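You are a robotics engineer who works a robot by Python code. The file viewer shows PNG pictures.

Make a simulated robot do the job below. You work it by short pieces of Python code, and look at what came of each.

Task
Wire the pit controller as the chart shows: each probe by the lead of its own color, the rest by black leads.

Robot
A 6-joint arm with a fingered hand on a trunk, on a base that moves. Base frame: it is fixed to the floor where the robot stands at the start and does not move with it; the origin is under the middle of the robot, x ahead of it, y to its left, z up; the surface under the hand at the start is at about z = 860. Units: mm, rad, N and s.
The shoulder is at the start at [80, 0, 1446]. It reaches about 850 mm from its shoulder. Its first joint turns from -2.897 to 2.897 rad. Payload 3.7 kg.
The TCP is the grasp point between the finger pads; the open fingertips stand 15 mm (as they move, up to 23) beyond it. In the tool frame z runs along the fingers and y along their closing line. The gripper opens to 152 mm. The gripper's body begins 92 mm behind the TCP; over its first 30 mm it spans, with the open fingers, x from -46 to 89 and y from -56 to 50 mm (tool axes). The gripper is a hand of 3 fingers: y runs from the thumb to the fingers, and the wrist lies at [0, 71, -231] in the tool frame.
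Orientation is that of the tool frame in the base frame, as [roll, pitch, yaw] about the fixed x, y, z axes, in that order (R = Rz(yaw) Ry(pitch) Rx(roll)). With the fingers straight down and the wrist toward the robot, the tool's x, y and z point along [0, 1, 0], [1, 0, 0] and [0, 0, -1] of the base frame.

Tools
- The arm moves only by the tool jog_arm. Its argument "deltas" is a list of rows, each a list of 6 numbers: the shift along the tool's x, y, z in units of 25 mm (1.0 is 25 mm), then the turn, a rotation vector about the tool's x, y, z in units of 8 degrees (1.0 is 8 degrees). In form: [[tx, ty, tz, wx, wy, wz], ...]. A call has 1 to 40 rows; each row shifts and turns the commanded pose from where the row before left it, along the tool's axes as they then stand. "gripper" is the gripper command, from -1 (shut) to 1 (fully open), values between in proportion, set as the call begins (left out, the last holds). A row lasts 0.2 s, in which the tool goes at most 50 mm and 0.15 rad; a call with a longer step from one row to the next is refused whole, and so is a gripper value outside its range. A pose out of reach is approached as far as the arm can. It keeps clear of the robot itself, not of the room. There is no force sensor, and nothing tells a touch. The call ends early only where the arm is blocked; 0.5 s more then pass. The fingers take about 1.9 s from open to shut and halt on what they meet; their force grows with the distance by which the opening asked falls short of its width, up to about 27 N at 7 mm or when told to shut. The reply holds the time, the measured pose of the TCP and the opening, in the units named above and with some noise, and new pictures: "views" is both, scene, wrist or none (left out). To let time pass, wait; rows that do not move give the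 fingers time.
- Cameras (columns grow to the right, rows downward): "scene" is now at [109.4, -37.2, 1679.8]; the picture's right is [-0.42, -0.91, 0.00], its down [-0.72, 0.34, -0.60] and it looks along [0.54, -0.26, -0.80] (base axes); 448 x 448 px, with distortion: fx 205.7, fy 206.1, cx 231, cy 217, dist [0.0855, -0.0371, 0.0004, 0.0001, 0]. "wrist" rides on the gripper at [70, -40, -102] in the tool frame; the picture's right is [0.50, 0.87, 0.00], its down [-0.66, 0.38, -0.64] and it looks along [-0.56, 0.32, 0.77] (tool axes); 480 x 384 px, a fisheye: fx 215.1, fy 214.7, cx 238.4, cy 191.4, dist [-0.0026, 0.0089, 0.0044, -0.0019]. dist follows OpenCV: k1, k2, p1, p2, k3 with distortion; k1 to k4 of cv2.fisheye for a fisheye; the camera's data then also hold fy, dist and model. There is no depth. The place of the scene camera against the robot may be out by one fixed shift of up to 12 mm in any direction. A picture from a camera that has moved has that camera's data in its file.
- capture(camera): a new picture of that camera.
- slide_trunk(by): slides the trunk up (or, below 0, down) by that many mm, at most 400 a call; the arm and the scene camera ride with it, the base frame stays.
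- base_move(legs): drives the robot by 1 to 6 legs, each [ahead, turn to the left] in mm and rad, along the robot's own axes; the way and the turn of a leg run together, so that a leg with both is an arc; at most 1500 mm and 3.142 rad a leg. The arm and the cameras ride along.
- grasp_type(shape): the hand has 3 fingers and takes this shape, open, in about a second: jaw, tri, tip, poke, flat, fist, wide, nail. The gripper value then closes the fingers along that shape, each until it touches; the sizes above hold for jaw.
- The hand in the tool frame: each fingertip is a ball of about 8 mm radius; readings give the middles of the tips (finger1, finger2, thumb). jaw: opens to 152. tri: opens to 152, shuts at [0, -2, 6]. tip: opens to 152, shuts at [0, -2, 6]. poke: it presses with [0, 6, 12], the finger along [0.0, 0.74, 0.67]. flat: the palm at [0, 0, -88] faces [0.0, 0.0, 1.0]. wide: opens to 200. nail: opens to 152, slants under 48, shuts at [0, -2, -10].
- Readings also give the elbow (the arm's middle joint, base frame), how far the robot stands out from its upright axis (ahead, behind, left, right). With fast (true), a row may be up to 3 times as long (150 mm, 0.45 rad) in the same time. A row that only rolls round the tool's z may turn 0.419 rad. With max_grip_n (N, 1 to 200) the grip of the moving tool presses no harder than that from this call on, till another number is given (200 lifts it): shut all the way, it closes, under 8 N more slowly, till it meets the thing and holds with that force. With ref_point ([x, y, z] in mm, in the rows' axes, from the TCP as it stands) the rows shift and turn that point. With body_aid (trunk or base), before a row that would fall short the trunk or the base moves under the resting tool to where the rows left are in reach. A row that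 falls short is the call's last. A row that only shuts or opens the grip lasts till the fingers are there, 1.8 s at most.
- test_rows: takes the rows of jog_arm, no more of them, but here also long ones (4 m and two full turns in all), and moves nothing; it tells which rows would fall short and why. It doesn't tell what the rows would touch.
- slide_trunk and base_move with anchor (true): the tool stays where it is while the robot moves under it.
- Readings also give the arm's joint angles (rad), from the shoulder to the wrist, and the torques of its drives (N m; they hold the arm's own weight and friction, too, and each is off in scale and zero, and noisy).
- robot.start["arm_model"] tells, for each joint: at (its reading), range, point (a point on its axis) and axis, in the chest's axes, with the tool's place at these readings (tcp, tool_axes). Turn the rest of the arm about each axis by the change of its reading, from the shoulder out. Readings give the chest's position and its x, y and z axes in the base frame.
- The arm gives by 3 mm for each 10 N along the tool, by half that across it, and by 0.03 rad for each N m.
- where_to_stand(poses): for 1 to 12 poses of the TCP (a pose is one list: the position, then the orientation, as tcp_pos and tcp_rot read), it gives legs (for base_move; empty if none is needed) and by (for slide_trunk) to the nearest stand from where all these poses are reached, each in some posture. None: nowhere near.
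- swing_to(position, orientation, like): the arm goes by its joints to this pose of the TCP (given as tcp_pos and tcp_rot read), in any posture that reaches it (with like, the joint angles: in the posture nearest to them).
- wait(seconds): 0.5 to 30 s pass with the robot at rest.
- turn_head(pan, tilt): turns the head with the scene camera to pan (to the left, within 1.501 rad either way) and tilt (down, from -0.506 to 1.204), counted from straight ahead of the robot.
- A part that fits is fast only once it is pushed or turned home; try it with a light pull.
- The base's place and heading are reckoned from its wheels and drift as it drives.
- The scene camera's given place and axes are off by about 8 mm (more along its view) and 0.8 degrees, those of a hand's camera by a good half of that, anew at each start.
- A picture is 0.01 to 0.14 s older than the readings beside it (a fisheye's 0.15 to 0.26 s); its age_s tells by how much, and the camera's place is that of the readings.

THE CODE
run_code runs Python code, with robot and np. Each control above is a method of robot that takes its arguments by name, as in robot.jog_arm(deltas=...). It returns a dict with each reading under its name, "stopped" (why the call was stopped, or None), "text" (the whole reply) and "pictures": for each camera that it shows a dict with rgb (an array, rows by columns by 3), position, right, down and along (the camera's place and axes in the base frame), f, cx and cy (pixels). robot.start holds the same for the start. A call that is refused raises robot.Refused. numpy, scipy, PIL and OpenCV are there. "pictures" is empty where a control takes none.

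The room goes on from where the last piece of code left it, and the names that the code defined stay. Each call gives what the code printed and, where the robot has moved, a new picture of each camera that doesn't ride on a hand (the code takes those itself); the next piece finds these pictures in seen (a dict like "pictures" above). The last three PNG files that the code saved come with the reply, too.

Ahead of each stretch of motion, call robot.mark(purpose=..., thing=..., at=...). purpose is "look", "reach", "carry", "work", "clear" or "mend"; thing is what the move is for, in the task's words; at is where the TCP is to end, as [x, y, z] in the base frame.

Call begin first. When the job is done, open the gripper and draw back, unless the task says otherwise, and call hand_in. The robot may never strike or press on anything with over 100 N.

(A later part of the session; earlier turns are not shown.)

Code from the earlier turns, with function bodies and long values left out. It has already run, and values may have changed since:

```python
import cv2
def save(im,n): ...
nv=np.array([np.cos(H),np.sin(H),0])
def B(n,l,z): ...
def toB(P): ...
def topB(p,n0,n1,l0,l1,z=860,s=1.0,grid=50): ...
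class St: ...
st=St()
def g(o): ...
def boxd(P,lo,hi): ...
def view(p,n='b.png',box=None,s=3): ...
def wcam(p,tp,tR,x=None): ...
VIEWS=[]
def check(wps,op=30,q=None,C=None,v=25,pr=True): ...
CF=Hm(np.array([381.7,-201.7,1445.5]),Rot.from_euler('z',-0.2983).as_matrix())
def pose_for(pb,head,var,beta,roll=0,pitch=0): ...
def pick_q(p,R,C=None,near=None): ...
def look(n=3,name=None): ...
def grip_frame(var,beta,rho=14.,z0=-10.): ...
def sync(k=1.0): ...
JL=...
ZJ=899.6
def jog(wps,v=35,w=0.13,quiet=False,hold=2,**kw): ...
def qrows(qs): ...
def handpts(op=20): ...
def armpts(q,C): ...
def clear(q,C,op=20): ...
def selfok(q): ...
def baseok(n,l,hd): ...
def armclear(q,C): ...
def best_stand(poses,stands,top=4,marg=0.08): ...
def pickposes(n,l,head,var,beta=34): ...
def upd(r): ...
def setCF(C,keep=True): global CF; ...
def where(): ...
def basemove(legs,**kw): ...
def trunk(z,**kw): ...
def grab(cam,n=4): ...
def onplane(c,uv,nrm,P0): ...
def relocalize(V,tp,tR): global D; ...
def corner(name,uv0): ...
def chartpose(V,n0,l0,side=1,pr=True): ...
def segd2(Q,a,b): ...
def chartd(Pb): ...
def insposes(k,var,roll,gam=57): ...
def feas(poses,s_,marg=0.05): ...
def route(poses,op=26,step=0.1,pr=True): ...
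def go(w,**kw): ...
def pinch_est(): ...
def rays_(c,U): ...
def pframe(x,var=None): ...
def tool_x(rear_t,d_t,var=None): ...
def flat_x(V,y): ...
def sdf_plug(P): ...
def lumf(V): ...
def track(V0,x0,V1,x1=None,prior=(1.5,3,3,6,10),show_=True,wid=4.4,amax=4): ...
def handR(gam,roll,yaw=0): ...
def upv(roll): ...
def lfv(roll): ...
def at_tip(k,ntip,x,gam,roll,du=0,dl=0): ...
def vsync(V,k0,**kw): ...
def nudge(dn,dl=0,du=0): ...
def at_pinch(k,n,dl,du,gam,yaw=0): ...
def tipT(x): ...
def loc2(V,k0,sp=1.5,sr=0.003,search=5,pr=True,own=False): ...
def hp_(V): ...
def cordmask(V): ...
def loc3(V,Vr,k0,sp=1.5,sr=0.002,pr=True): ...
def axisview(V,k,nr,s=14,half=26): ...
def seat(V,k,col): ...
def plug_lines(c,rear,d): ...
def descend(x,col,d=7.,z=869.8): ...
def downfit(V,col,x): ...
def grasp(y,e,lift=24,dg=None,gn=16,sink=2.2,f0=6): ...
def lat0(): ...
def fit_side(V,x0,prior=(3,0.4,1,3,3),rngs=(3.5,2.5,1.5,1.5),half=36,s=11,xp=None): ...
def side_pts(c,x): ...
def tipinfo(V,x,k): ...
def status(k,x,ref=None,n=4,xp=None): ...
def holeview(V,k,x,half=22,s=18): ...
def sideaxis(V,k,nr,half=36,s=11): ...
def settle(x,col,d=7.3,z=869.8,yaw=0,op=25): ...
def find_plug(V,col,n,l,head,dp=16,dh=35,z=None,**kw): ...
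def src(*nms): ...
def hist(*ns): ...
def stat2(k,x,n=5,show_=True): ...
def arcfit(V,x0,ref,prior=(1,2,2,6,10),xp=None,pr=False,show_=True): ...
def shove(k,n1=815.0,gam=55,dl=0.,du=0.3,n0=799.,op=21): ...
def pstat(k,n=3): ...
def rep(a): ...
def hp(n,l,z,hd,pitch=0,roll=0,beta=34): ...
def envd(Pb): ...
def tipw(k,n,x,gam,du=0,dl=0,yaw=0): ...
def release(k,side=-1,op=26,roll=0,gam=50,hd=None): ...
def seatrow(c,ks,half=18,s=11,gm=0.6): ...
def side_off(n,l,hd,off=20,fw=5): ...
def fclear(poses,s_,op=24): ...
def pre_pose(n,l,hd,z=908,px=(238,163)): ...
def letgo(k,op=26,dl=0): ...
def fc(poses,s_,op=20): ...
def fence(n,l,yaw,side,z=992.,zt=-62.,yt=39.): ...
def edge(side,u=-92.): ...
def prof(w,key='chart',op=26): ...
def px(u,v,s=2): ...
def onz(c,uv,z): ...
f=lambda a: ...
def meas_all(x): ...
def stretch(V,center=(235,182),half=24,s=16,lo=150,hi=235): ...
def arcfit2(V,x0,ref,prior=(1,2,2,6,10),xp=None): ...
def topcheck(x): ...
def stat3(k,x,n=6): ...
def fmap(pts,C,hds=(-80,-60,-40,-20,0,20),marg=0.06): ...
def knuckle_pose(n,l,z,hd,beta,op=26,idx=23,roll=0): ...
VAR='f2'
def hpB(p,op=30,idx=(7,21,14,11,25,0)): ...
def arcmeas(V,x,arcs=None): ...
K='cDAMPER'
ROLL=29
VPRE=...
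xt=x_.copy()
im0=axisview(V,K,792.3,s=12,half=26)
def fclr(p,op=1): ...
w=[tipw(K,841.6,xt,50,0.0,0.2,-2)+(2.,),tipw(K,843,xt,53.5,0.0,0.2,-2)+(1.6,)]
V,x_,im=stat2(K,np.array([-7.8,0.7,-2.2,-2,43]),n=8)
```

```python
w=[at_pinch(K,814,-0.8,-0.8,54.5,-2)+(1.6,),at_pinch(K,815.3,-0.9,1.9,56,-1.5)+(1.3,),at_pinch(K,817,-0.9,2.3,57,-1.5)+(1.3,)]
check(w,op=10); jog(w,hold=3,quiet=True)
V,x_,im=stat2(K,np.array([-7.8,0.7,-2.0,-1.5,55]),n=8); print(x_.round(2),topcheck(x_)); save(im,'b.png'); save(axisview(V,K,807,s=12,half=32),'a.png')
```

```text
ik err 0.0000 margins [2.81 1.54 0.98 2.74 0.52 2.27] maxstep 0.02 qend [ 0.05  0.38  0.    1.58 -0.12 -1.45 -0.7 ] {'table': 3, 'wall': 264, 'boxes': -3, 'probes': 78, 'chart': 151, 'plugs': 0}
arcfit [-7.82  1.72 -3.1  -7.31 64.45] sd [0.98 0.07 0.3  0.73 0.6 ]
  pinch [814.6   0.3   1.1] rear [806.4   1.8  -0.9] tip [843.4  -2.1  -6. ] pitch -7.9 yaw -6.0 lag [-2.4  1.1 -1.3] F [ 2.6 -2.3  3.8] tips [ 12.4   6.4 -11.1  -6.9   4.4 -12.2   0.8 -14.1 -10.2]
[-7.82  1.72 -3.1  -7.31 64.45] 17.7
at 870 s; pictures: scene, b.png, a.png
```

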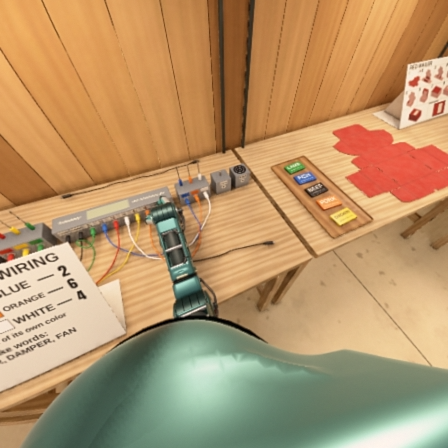

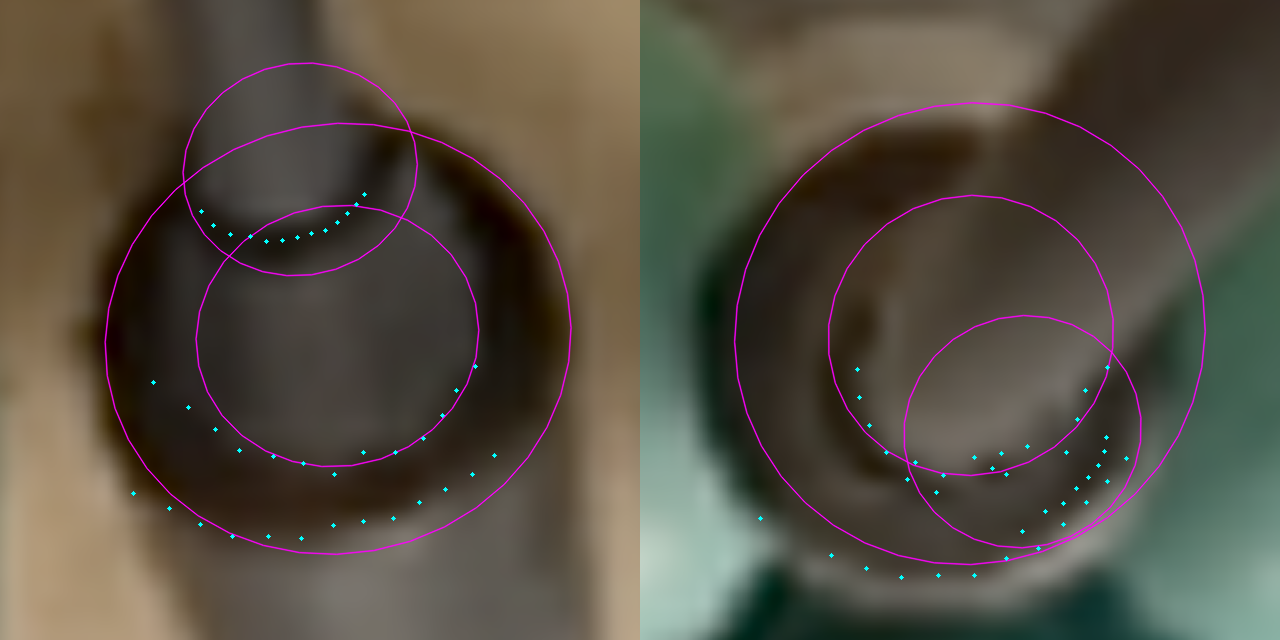

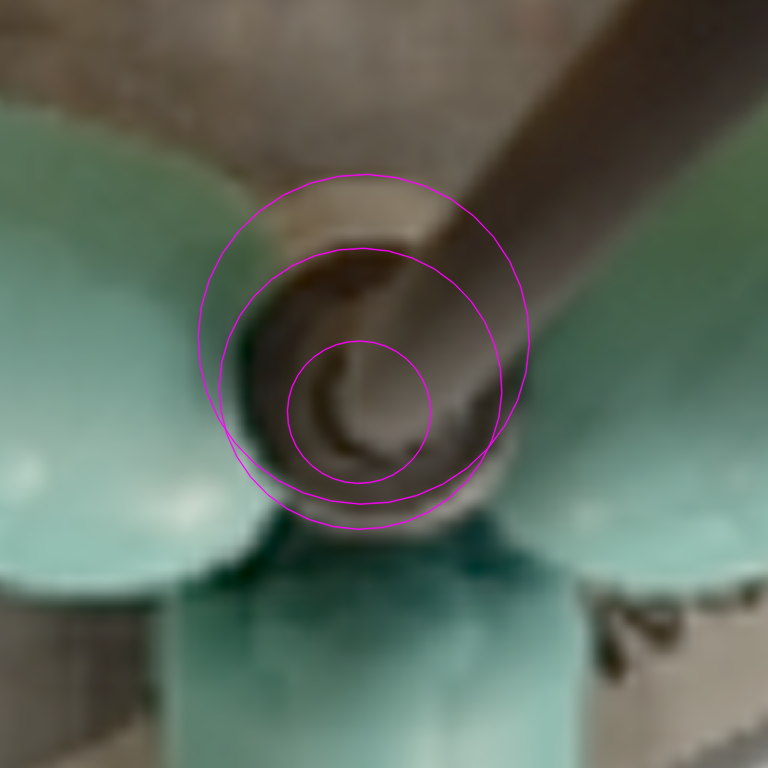

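```python
jog([(st.cp,st.cR),at_pinch(K,818,-1.5,2.6,57.5,-1.2)+(1.6,),at_pinch(K,827,-1.5,3.0,59.5,-1.2)+(2.1,)],hold=2,quiet=True,max_grip_n=26)
V=pstat(K,8); save(np.hstack([axisview(V,K,811,s=12,half=32),axisview(V,K,806.5,s=12,half=32)]),'a.png'); print(st.tips.ravel())
```

```text
pinch [818.6  -0.7   2.3] lag [-8.4  0.8 -0.9] F [15.4 -2.3 -0.2] tips [ 12.8   7.  -10.4  -4.4   2.  -17.1   0.8 -14.1 -10.2]
[ 12.8   7.  -10.4  -4.4   2.  -17.1   0.8 -14.1 -10.2]
at 873 s; pictures: scene, a.png
```

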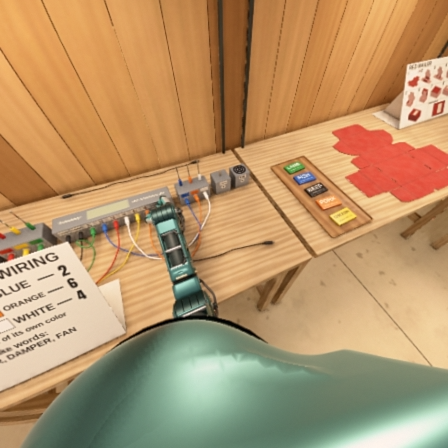

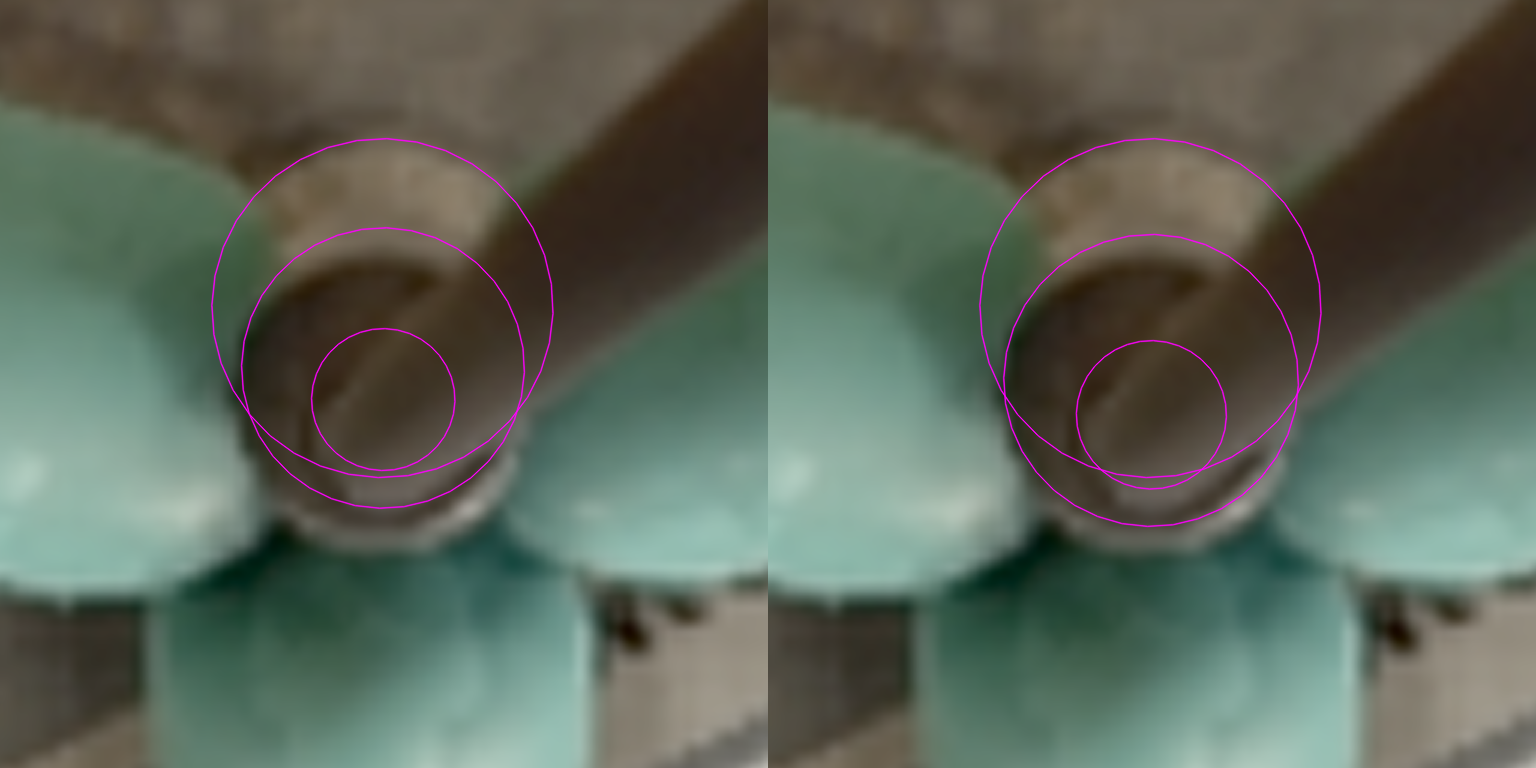

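```python
jog([(nudge(1.5,0,-2.0),st.cR,1.0)],hold=2,quiet=True)
V=pstat(K,8); save(np.hstack([axisview(V,K,811,s=12,half=32),axisview(V,K,806.5,s=12,half=32)]),'a.png'); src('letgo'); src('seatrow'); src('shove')
```

```text
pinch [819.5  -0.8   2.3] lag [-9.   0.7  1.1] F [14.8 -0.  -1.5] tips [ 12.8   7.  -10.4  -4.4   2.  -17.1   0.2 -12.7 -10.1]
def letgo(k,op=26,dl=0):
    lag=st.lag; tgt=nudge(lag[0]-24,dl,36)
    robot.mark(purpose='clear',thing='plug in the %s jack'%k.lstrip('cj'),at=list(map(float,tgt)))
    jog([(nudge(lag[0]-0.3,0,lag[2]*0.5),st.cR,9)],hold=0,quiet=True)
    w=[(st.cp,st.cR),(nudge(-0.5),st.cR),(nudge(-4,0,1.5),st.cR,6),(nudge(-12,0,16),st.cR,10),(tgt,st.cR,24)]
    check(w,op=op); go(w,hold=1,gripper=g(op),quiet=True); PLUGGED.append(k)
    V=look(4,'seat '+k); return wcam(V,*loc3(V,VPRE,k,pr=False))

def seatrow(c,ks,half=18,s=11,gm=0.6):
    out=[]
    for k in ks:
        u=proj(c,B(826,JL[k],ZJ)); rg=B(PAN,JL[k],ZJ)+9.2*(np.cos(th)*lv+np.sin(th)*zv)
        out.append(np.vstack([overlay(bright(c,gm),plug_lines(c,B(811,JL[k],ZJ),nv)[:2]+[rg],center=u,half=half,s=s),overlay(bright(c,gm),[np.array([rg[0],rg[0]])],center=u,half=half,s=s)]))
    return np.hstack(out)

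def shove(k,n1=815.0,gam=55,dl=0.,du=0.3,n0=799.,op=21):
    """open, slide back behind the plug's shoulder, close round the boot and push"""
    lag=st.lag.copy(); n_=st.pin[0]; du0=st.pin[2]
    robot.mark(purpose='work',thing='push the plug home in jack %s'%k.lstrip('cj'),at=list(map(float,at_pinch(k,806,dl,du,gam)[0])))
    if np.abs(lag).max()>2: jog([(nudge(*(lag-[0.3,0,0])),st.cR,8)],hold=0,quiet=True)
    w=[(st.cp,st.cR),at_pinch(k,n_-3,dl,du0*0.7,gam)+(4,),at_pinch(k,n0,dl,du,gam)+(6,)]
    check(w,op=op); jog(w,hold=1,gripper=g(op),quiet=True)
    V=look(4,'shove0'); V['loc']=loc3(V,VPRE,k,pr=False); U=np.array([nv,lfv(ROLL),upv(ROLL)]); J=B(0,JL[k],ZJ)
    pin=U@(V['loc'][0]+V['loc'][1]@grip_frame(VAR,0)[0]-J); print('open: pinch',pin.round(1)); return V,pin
at 874 s; pictures: scene, a.png
```

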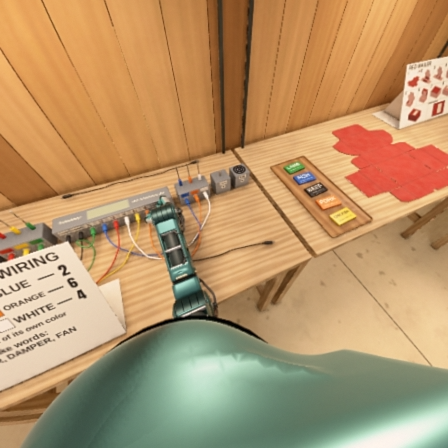

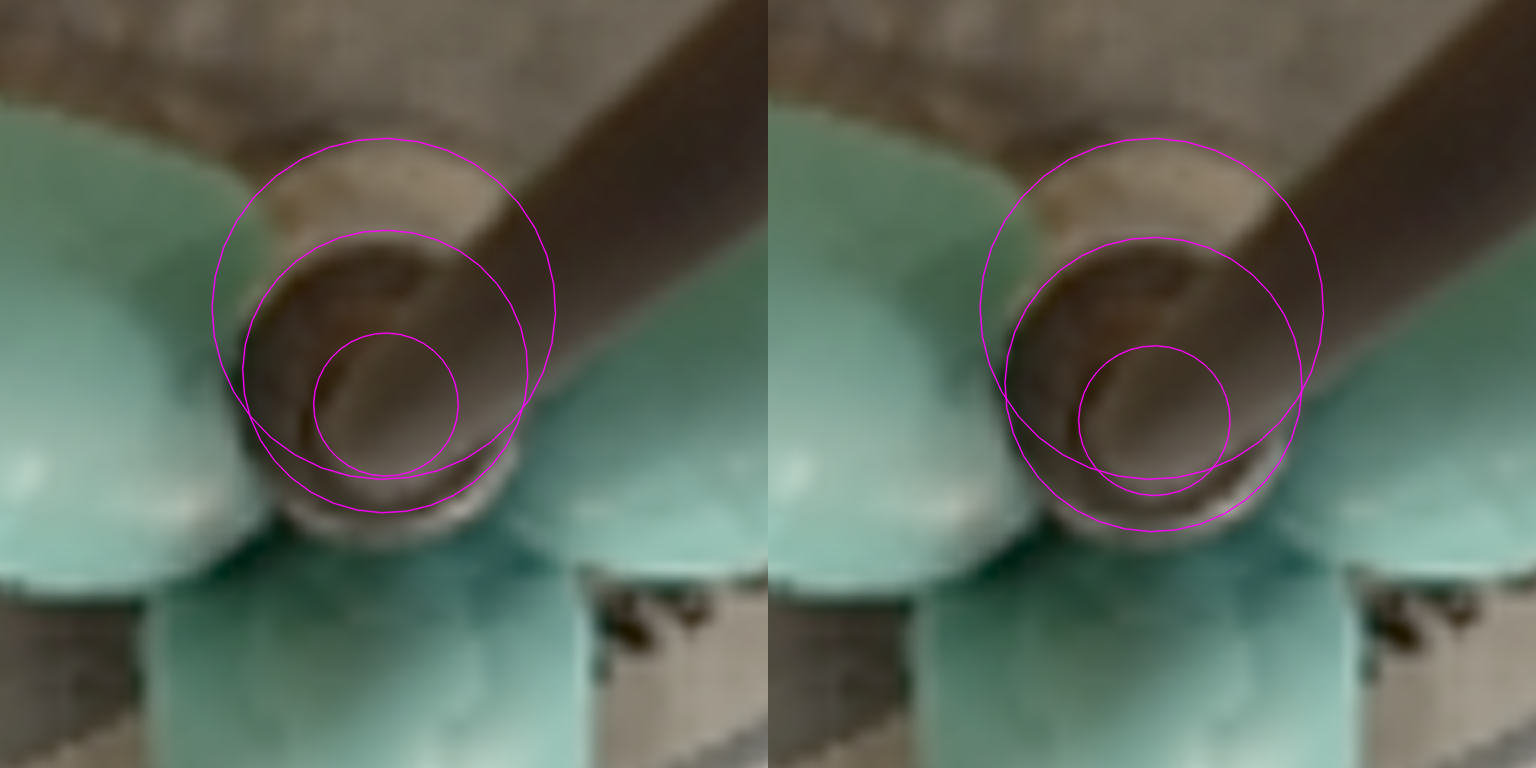

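```python
V=look(16,'ins'); V['loc']=loc3(V,VPRE,K,pr=False)
ims=[]
for p in [VIEWS[-6],VIEWS[-5],VIEWS[-4],VIEWS[-3],VIEWS[-1]]:
    a=stretch(wcam(p,p['tp'],p['tR']),(234,181),half=18,s=10,lo=20,hi=150).copy()
    for gx in range(0,360,20): cv2.line(a,(gx,178),(gx,182),(255,0,255),1); cv2.line(a,(178,gx),(182,gx),(255,0,255),1)
    ims.append(a); print(p['name'],p['tips'].ravel())
save(np.hstack(ims),'a.png')
```

```text
ins [ 11.4   7.1 -10.9  -5.5   3.2 -14.6   0.8 -14.1 -10.2]
ins [ 11.4   7.1  -9.5  -8.5   5.  -11.2   0.8 -14.1 -10.2]
ins [ 12.4   6.4 -11.1  -6.9   4.4 -12.2   0.8 -14.1 -10.2]
ins [ 12.8   7.  -10.4  -4.4   2.  -17.1   0.8 -14.1 -10.2]
ins [ 12.8   7.  -10.4  -4.4   2.  -17.1   0.2 -12.7 -10.1]
at 874 s; pictures: a.png
```

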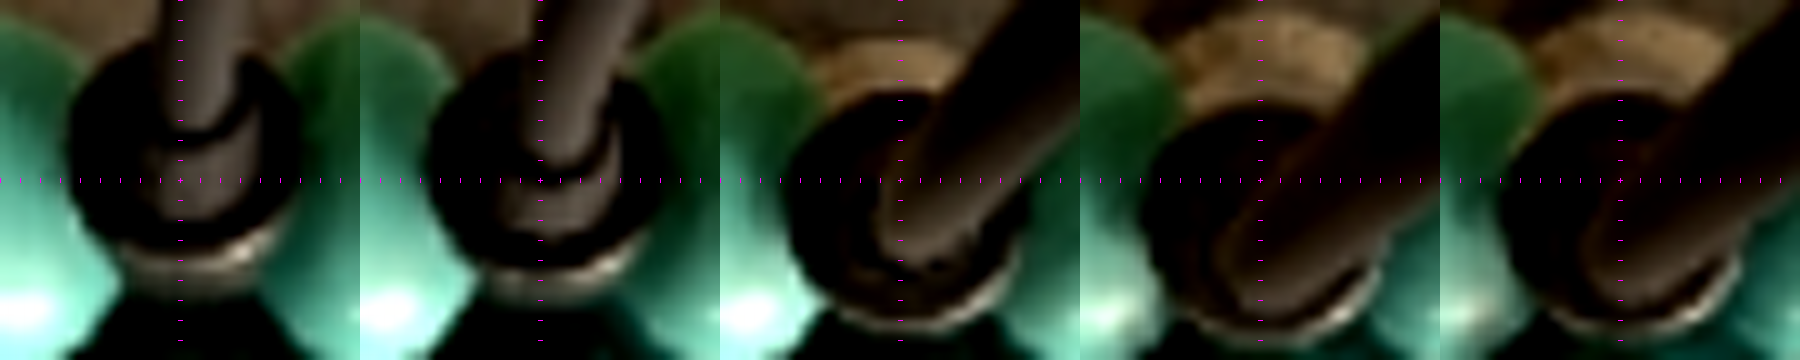

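```python
c=letgo(K,dl=-8); save(seatrow(c,[K,'j6','j5','j4'],half=22,s=10,gm=0.6),'z.png'); view(c,'w.png',s=2)
```

```text
ik err 0.0001 margins [2.76 1.48 0.82 2.73 0.48 2.27] maxstep 0.08 qend [ 0.11  0.33  0.    1.75 -0.1  -1.53 -0.73] {'table': -3, 'wall': 259, 'boxes': -4, 'probes': 75, 'chart': 149, 'plugs': -1}
test(7 rows): every row is in reach
at 878 s; pictures: scene, z.png, w.png
```

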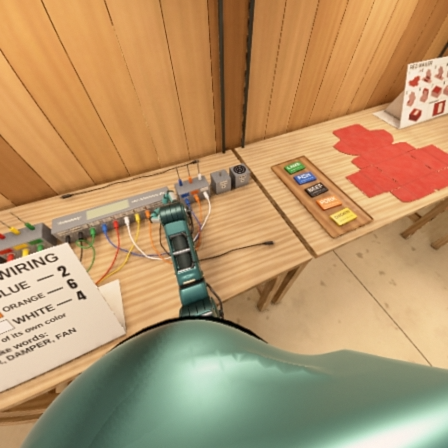

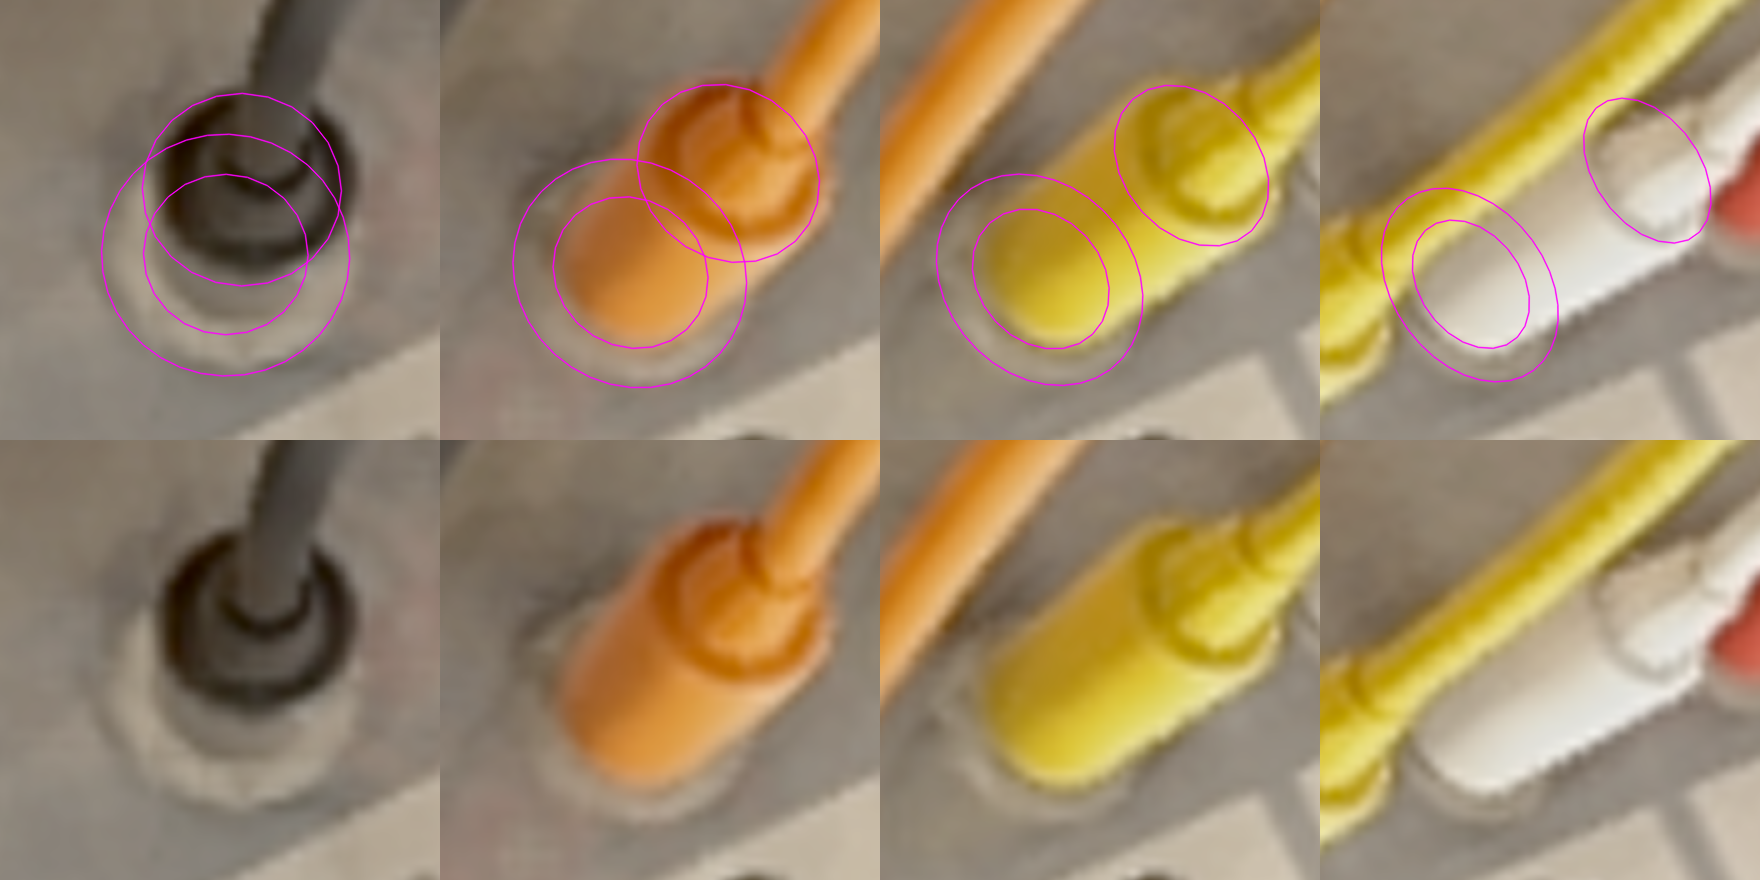

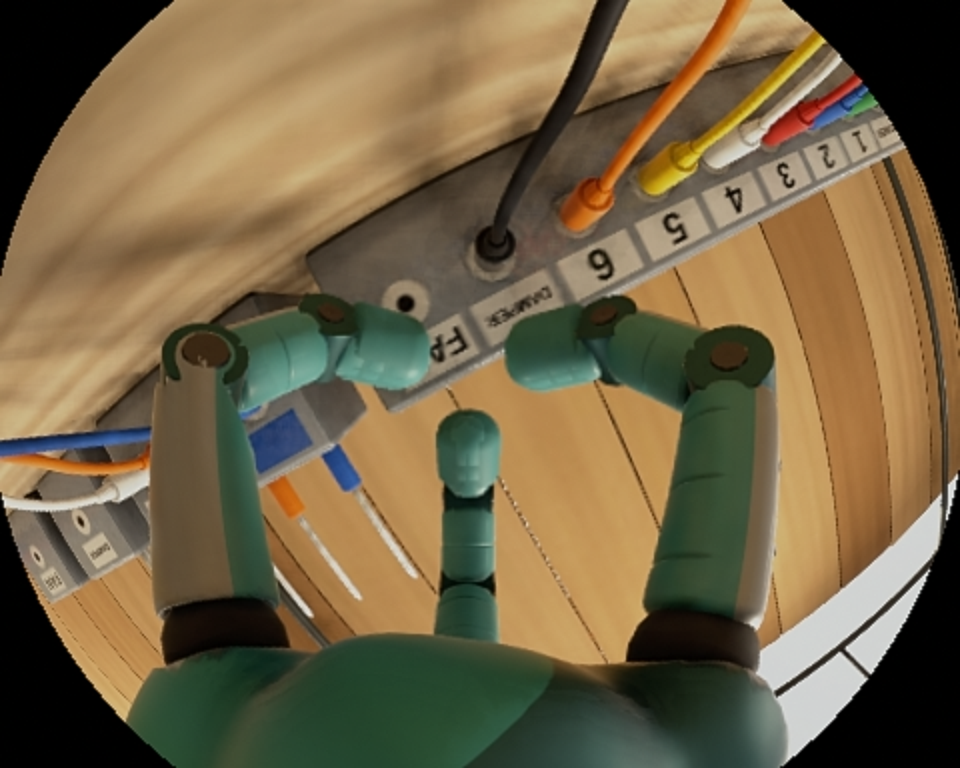

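```python
sync(); tg=pose_for((788,-428,965),2,VAR,46,14)
w=[tg+(26,)]; check(w,op=26)
if go(w,hold=3):
    V=look(14,'seat '+K); tp,tR=loc2(V,'cFAN',own=True,sp=2.5); c=wcam(V,tp,tR)
    save(seatrow(c,[K,'j6','j5','j4'],half=20,s=11,gm=0.6),'z.png'); view(c,'w.png',s=2)
```

```text
ik err 0.0000 margins [2.75 1.53 0.8  2.54 0.17 1.95] maxstep 0.09 qend [ 0.11  0.51  0.    1.74 -0.32 -1.84 -1.05] {'table': 40, 'wall': 280, 'boxes': 31, 'probes': 62, 'chart': 165, 'plugs': 36}
test(3 rows): every row is in reach
t 878.8 pinch [ 788.1 -428.2  964.9] fk-cmd [ 0.1 -0.2 -0.1] [ 0.19 -0.13 -0.27] open 27.6 rho [21.6 21.8 20.8] z [ -9.7 -10.6 -10. ] tipz [966.9 985.4 958.2] 
   q [0.108, 0.51, 0.0, 1.745, -0.319, -1.836, -1.047] tq [-0.36, 12.87, -0.79, 4.42, -0.09, 0.77, 0.15]
loc2 [-0.74  0.62 -0.37] [-0.07  0.02  0.03] [('cFAN', [0.0, -0.0]), ('DAMPER', [0.1, 0.2])]
at 879 s; pictures: scene, z.png, w.png
```

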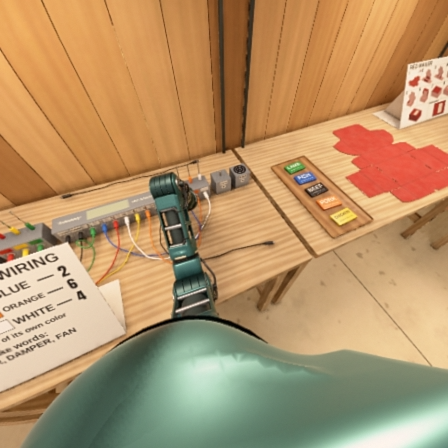

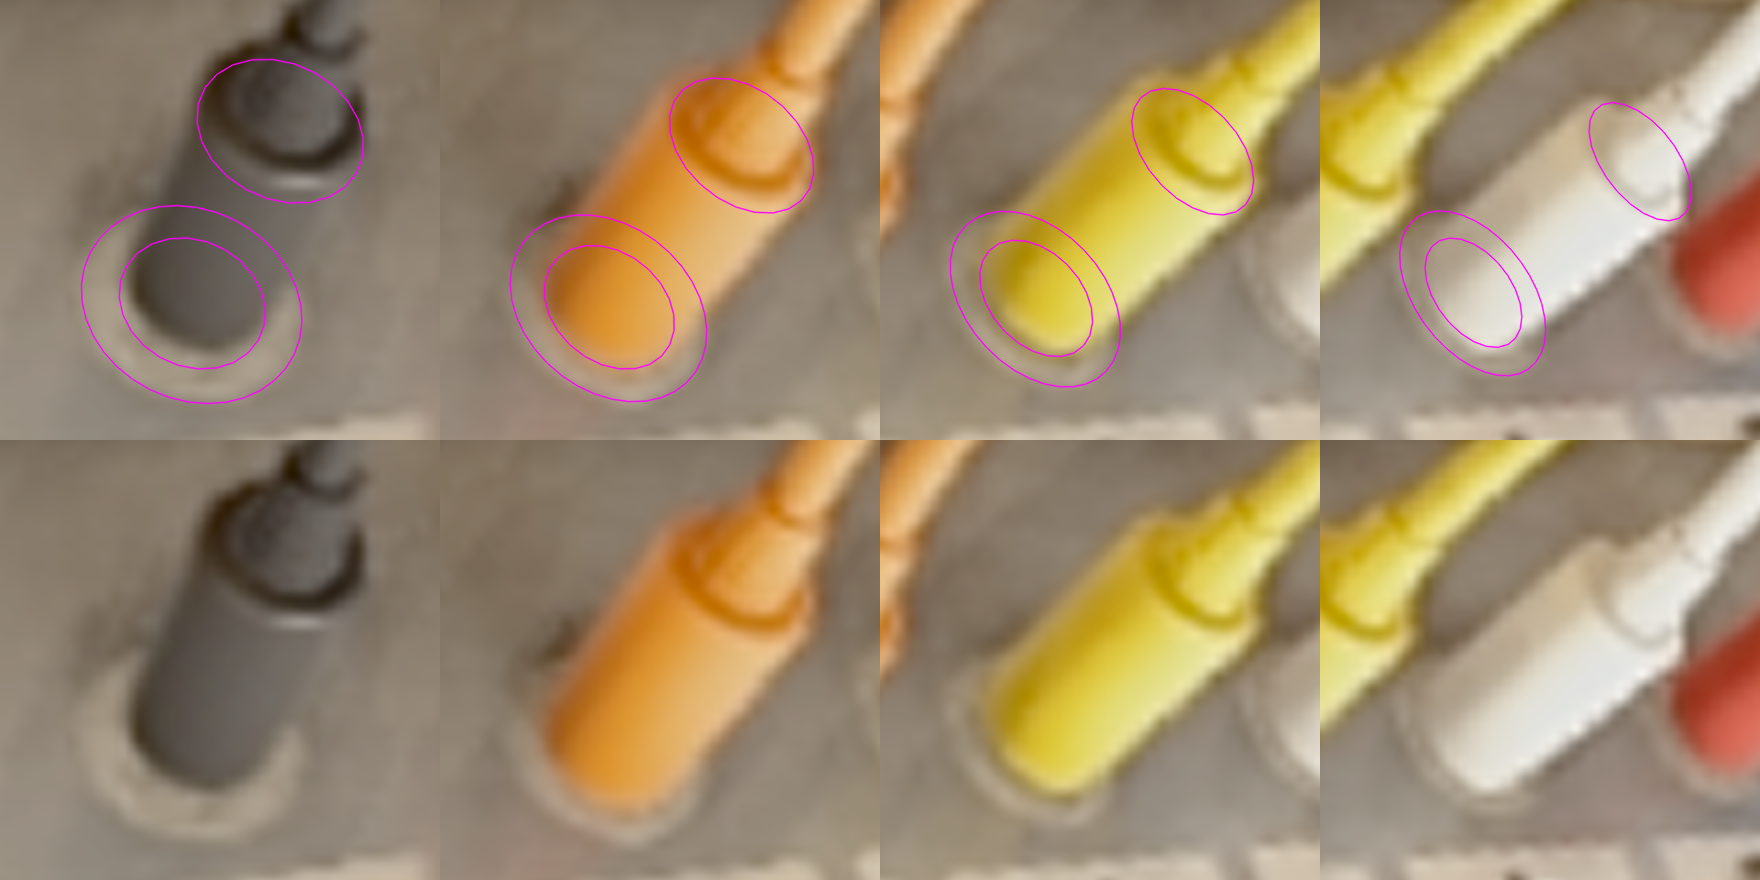

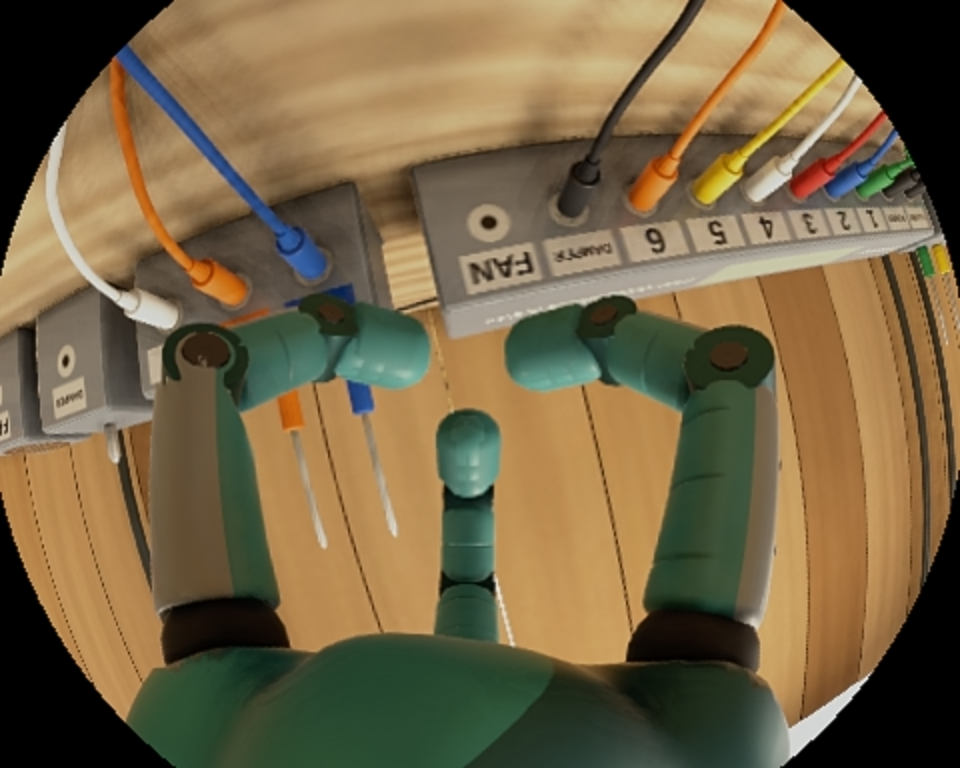

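```python
relocalize(V,tp,tR); sync()
w2=at_pinch(K,800.8,-0.4,0.2,55)
robot.mark(purpose='mend',thing='black plug, not yet flush in the DAMPER jack of the controller',at=list(map(float,w2[0])))
w=[at_pinch(K,795,-2,24,52)+(24,),w2+(9,)]
check(w,op=21); go(w,hold=3,gripper=g(21))
V=pstat(K,6); save(axisview(V,K,808.5,s=12,half=32),'a.png')
```

```text
base [ 157.9 -370.6 1300. ] hd -0.1
ik err 0.0000 margins [2.76 1.52 0.84 2.62 0.22 2.05] maxstep 0.12 qend [ 0.05  0.36  0.    1.63 -0.12 -1.53 -0.7 ] {'table': 1, 'wall': 276, 'boxes': 8, 'probes': 68, 'chart': 151, 'plugs': 4}
test(6 rows): every row is in reach
t 880.7 pinch [ 800.9 -365.3  899.7] fk-cmd [0.1 0.7 0.2] [-0.1  -0.04  0.1 ] open 20.5 rho [18.9 18.8 19.3] z [-10.2 -10.1 -10. ] tipz [905.9 918.1 889.8] 
   q [0.045, 0.365, 0.0, 1.632, -0.126, -1.525, -0.7] tq [0.2, 11.82, -0.88, 5.25, 0.04, 0.67, -0.07]
  pinch [801.7  -0.7  -0.9] lag [ 0.9 -0.2 -1. ] F [-2.  -1.1  0.7] tips [ 16.4   9.3 -10.2 -16.5   9.1 -10.1   0.  -19.3 -10. ]
at 881 s; pictures: scene, a.png
```

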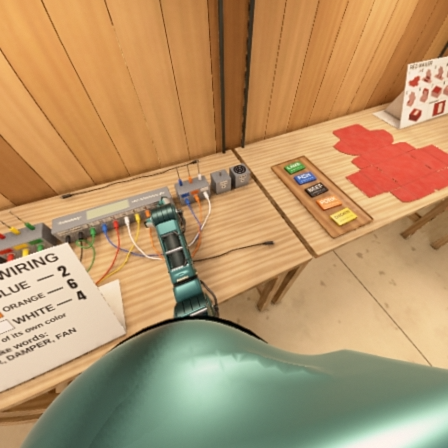

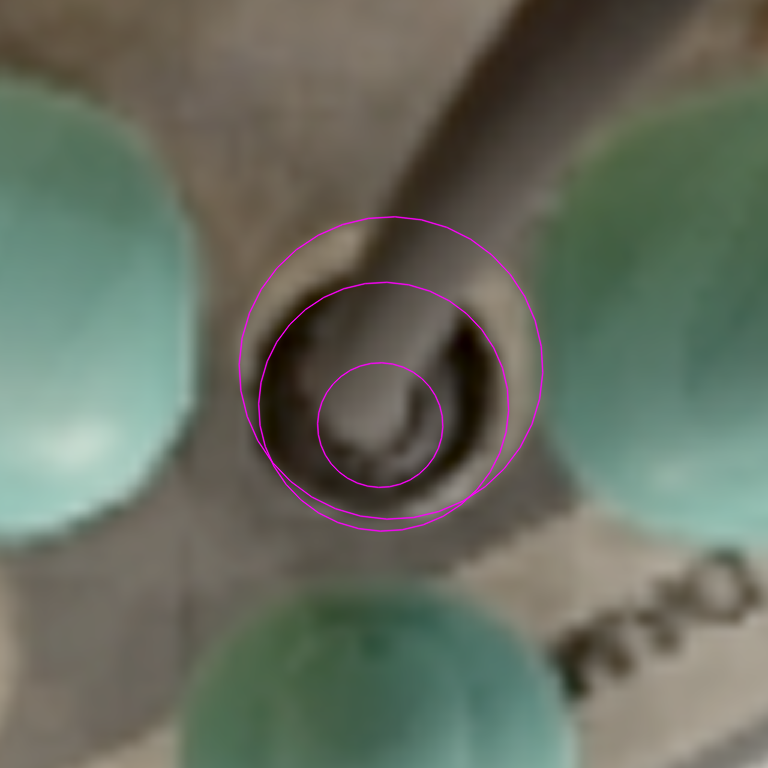

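```python
robot.mark(purpose='work',thing='black plug home in the DAMPER jack of the controller',at=list(map(float,nudge(6))))
jog([(nudge(0.0,0.4,0.5),st.cR),(nudge(0.1,0.4,0.5),st.cR)],hold=2,gripper=g(3.5),max_grip_n=26,quiet=True)
V=pstat(K,3); im0=axisview(V,K,808.5,s=12,half=32)
if np.abs(st.pin[1:]).max()<1.3:
    jog([(nudge(14.5,0,0.8),st.cR,3.2)],hold=2,quiet=True)
    V=pstat(K,6); im0=np.hstack([im0,axisview(V,K,811,s=12,half=32)])
save(im0,'a.png')
```

```text
pinch [800.2  -0.3   0.4] lag [-0.7 -0.3 -0.2] F [ 1.6 -0.7  0.2] tips [ 11.5   6.3  -8.7  -4.9   3.4 -13.9   0.1  -9.9 -11.8]
  pinch [804.2  -0.8  -0.1] lag [-11.2  -0.8  -1.6] F [22.5 -2.5  0.4] tips [ 10.9   5.3  -9.2  -5.2   3.  -14.9   0.1  -9.9 -11.8]
at 884 s; pictures: scene, a.png
```

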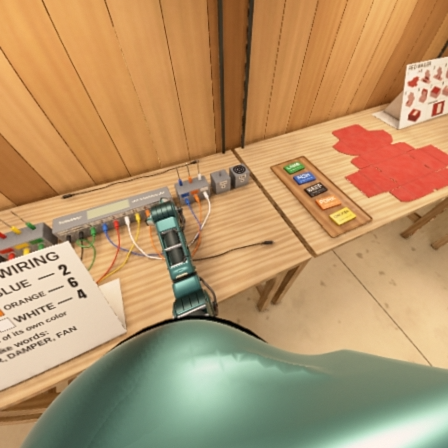

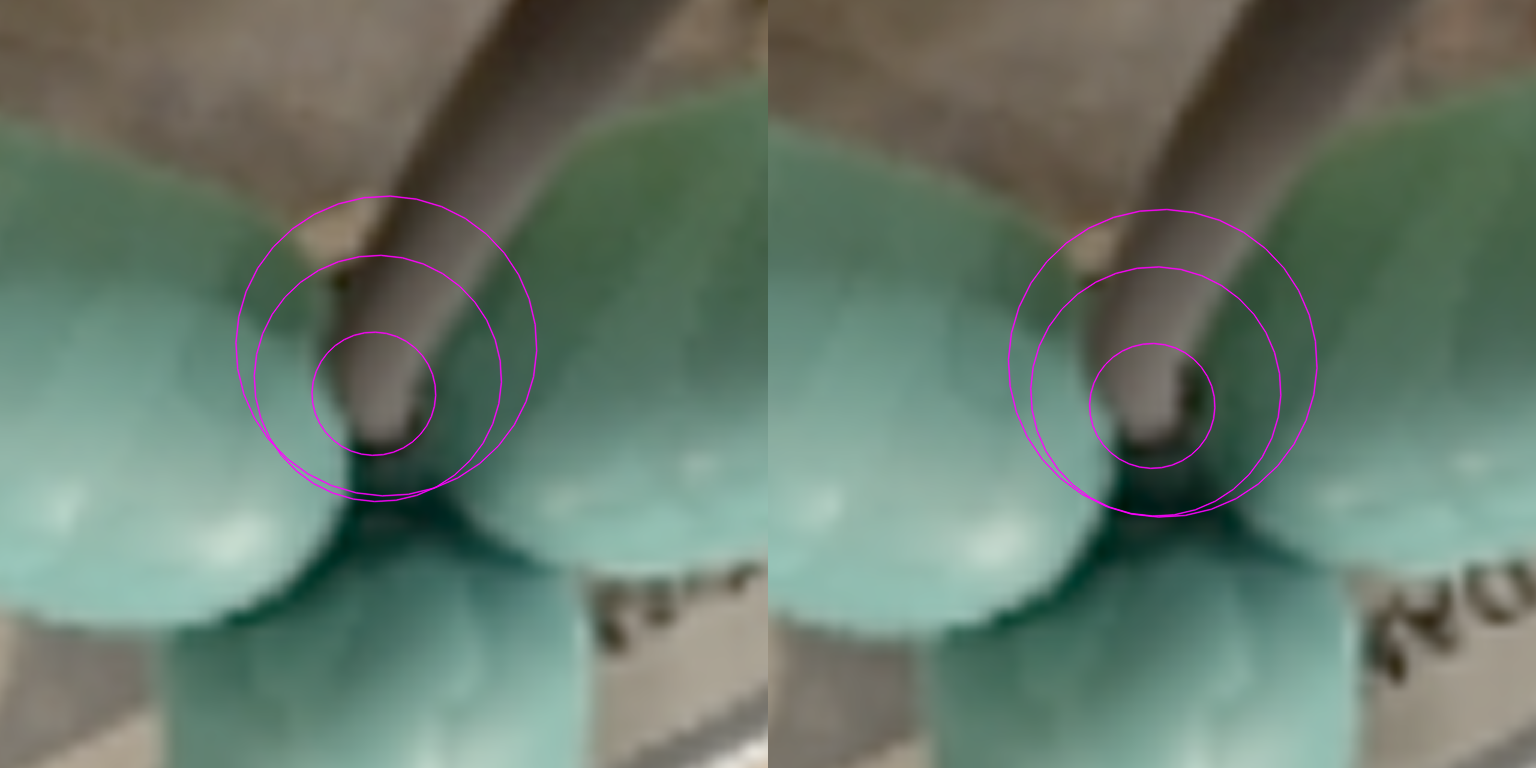

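```python
lag=st.lag; tg=pose_for((788,-428,965),2,VAR,46,14)
robot.mark(purpose='clear',thing='plug in the DAMPER jack of the controller',at=list(map(float,tg[0])))
jog([(nudge(lag[0]-0.3,0,lag[2]*0.5),st.cR,9)],hold=0,quiet=True)
w=[(st.cp,st.cR),(nudge(-0.5),st.cR),(nudge(-4,0,1.5),st.cR,6),(nudge(-10,0,20),st.cR,11),tg+(26,)]
check(w,op=26); go(w,hold=3,gripper=g(26))
V=look(14,'seat '+K); tp,tR=loc2(V,'cFAN',own=True,sp=2.5); c=wcam(V,tp,tR)
save(seatrow(c,[K,'j6','j5','j4'],half=20,s=11,gm=0.6),'z.png')
S=grab('scene',6); save(topB(S,420,900,-850,-150,z=865,s=2),'t.png')
```

```text
ik err 0.0001 margins [2.75 1.52 0.82 2.54 0.17 1.95] maxstep 0.09 qend [ 0.11  0.51  0.    1.74 -0.32 -1.84 -1.05] {'table': 0, 'wall': 271, 'boxes': 5, 'probes': 62, 'chart': 150, 'plugs': 3}
test(8 rows): every row is in reach
t 888.1 pinch [ 787.6 -429.   965.3] fk-cmd [-0.4 -1.   0.3] [ 0.06 -0.01  0.16] open 25.0 rho [21.  21.8 20.6] z [-9.9 -8.9 -8.5] tipz [967.1 984.6 957.5] 
   q [0.113, 0.513, 0.0, 1.742, -0.316, -1.834, -1.058] tq [-0.23, 12.47, -0.37, 4.46, -0.14, 0.75, 0.0]
loc2 [ 0.1   0.1  -0.48] [-0.01  0.    0.01] [('cFAN', [-0.0, -0.0]), ('DAMPER', [0.0, 0.0])]
at 888 s; pictures: scene, z.png, t.png
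```

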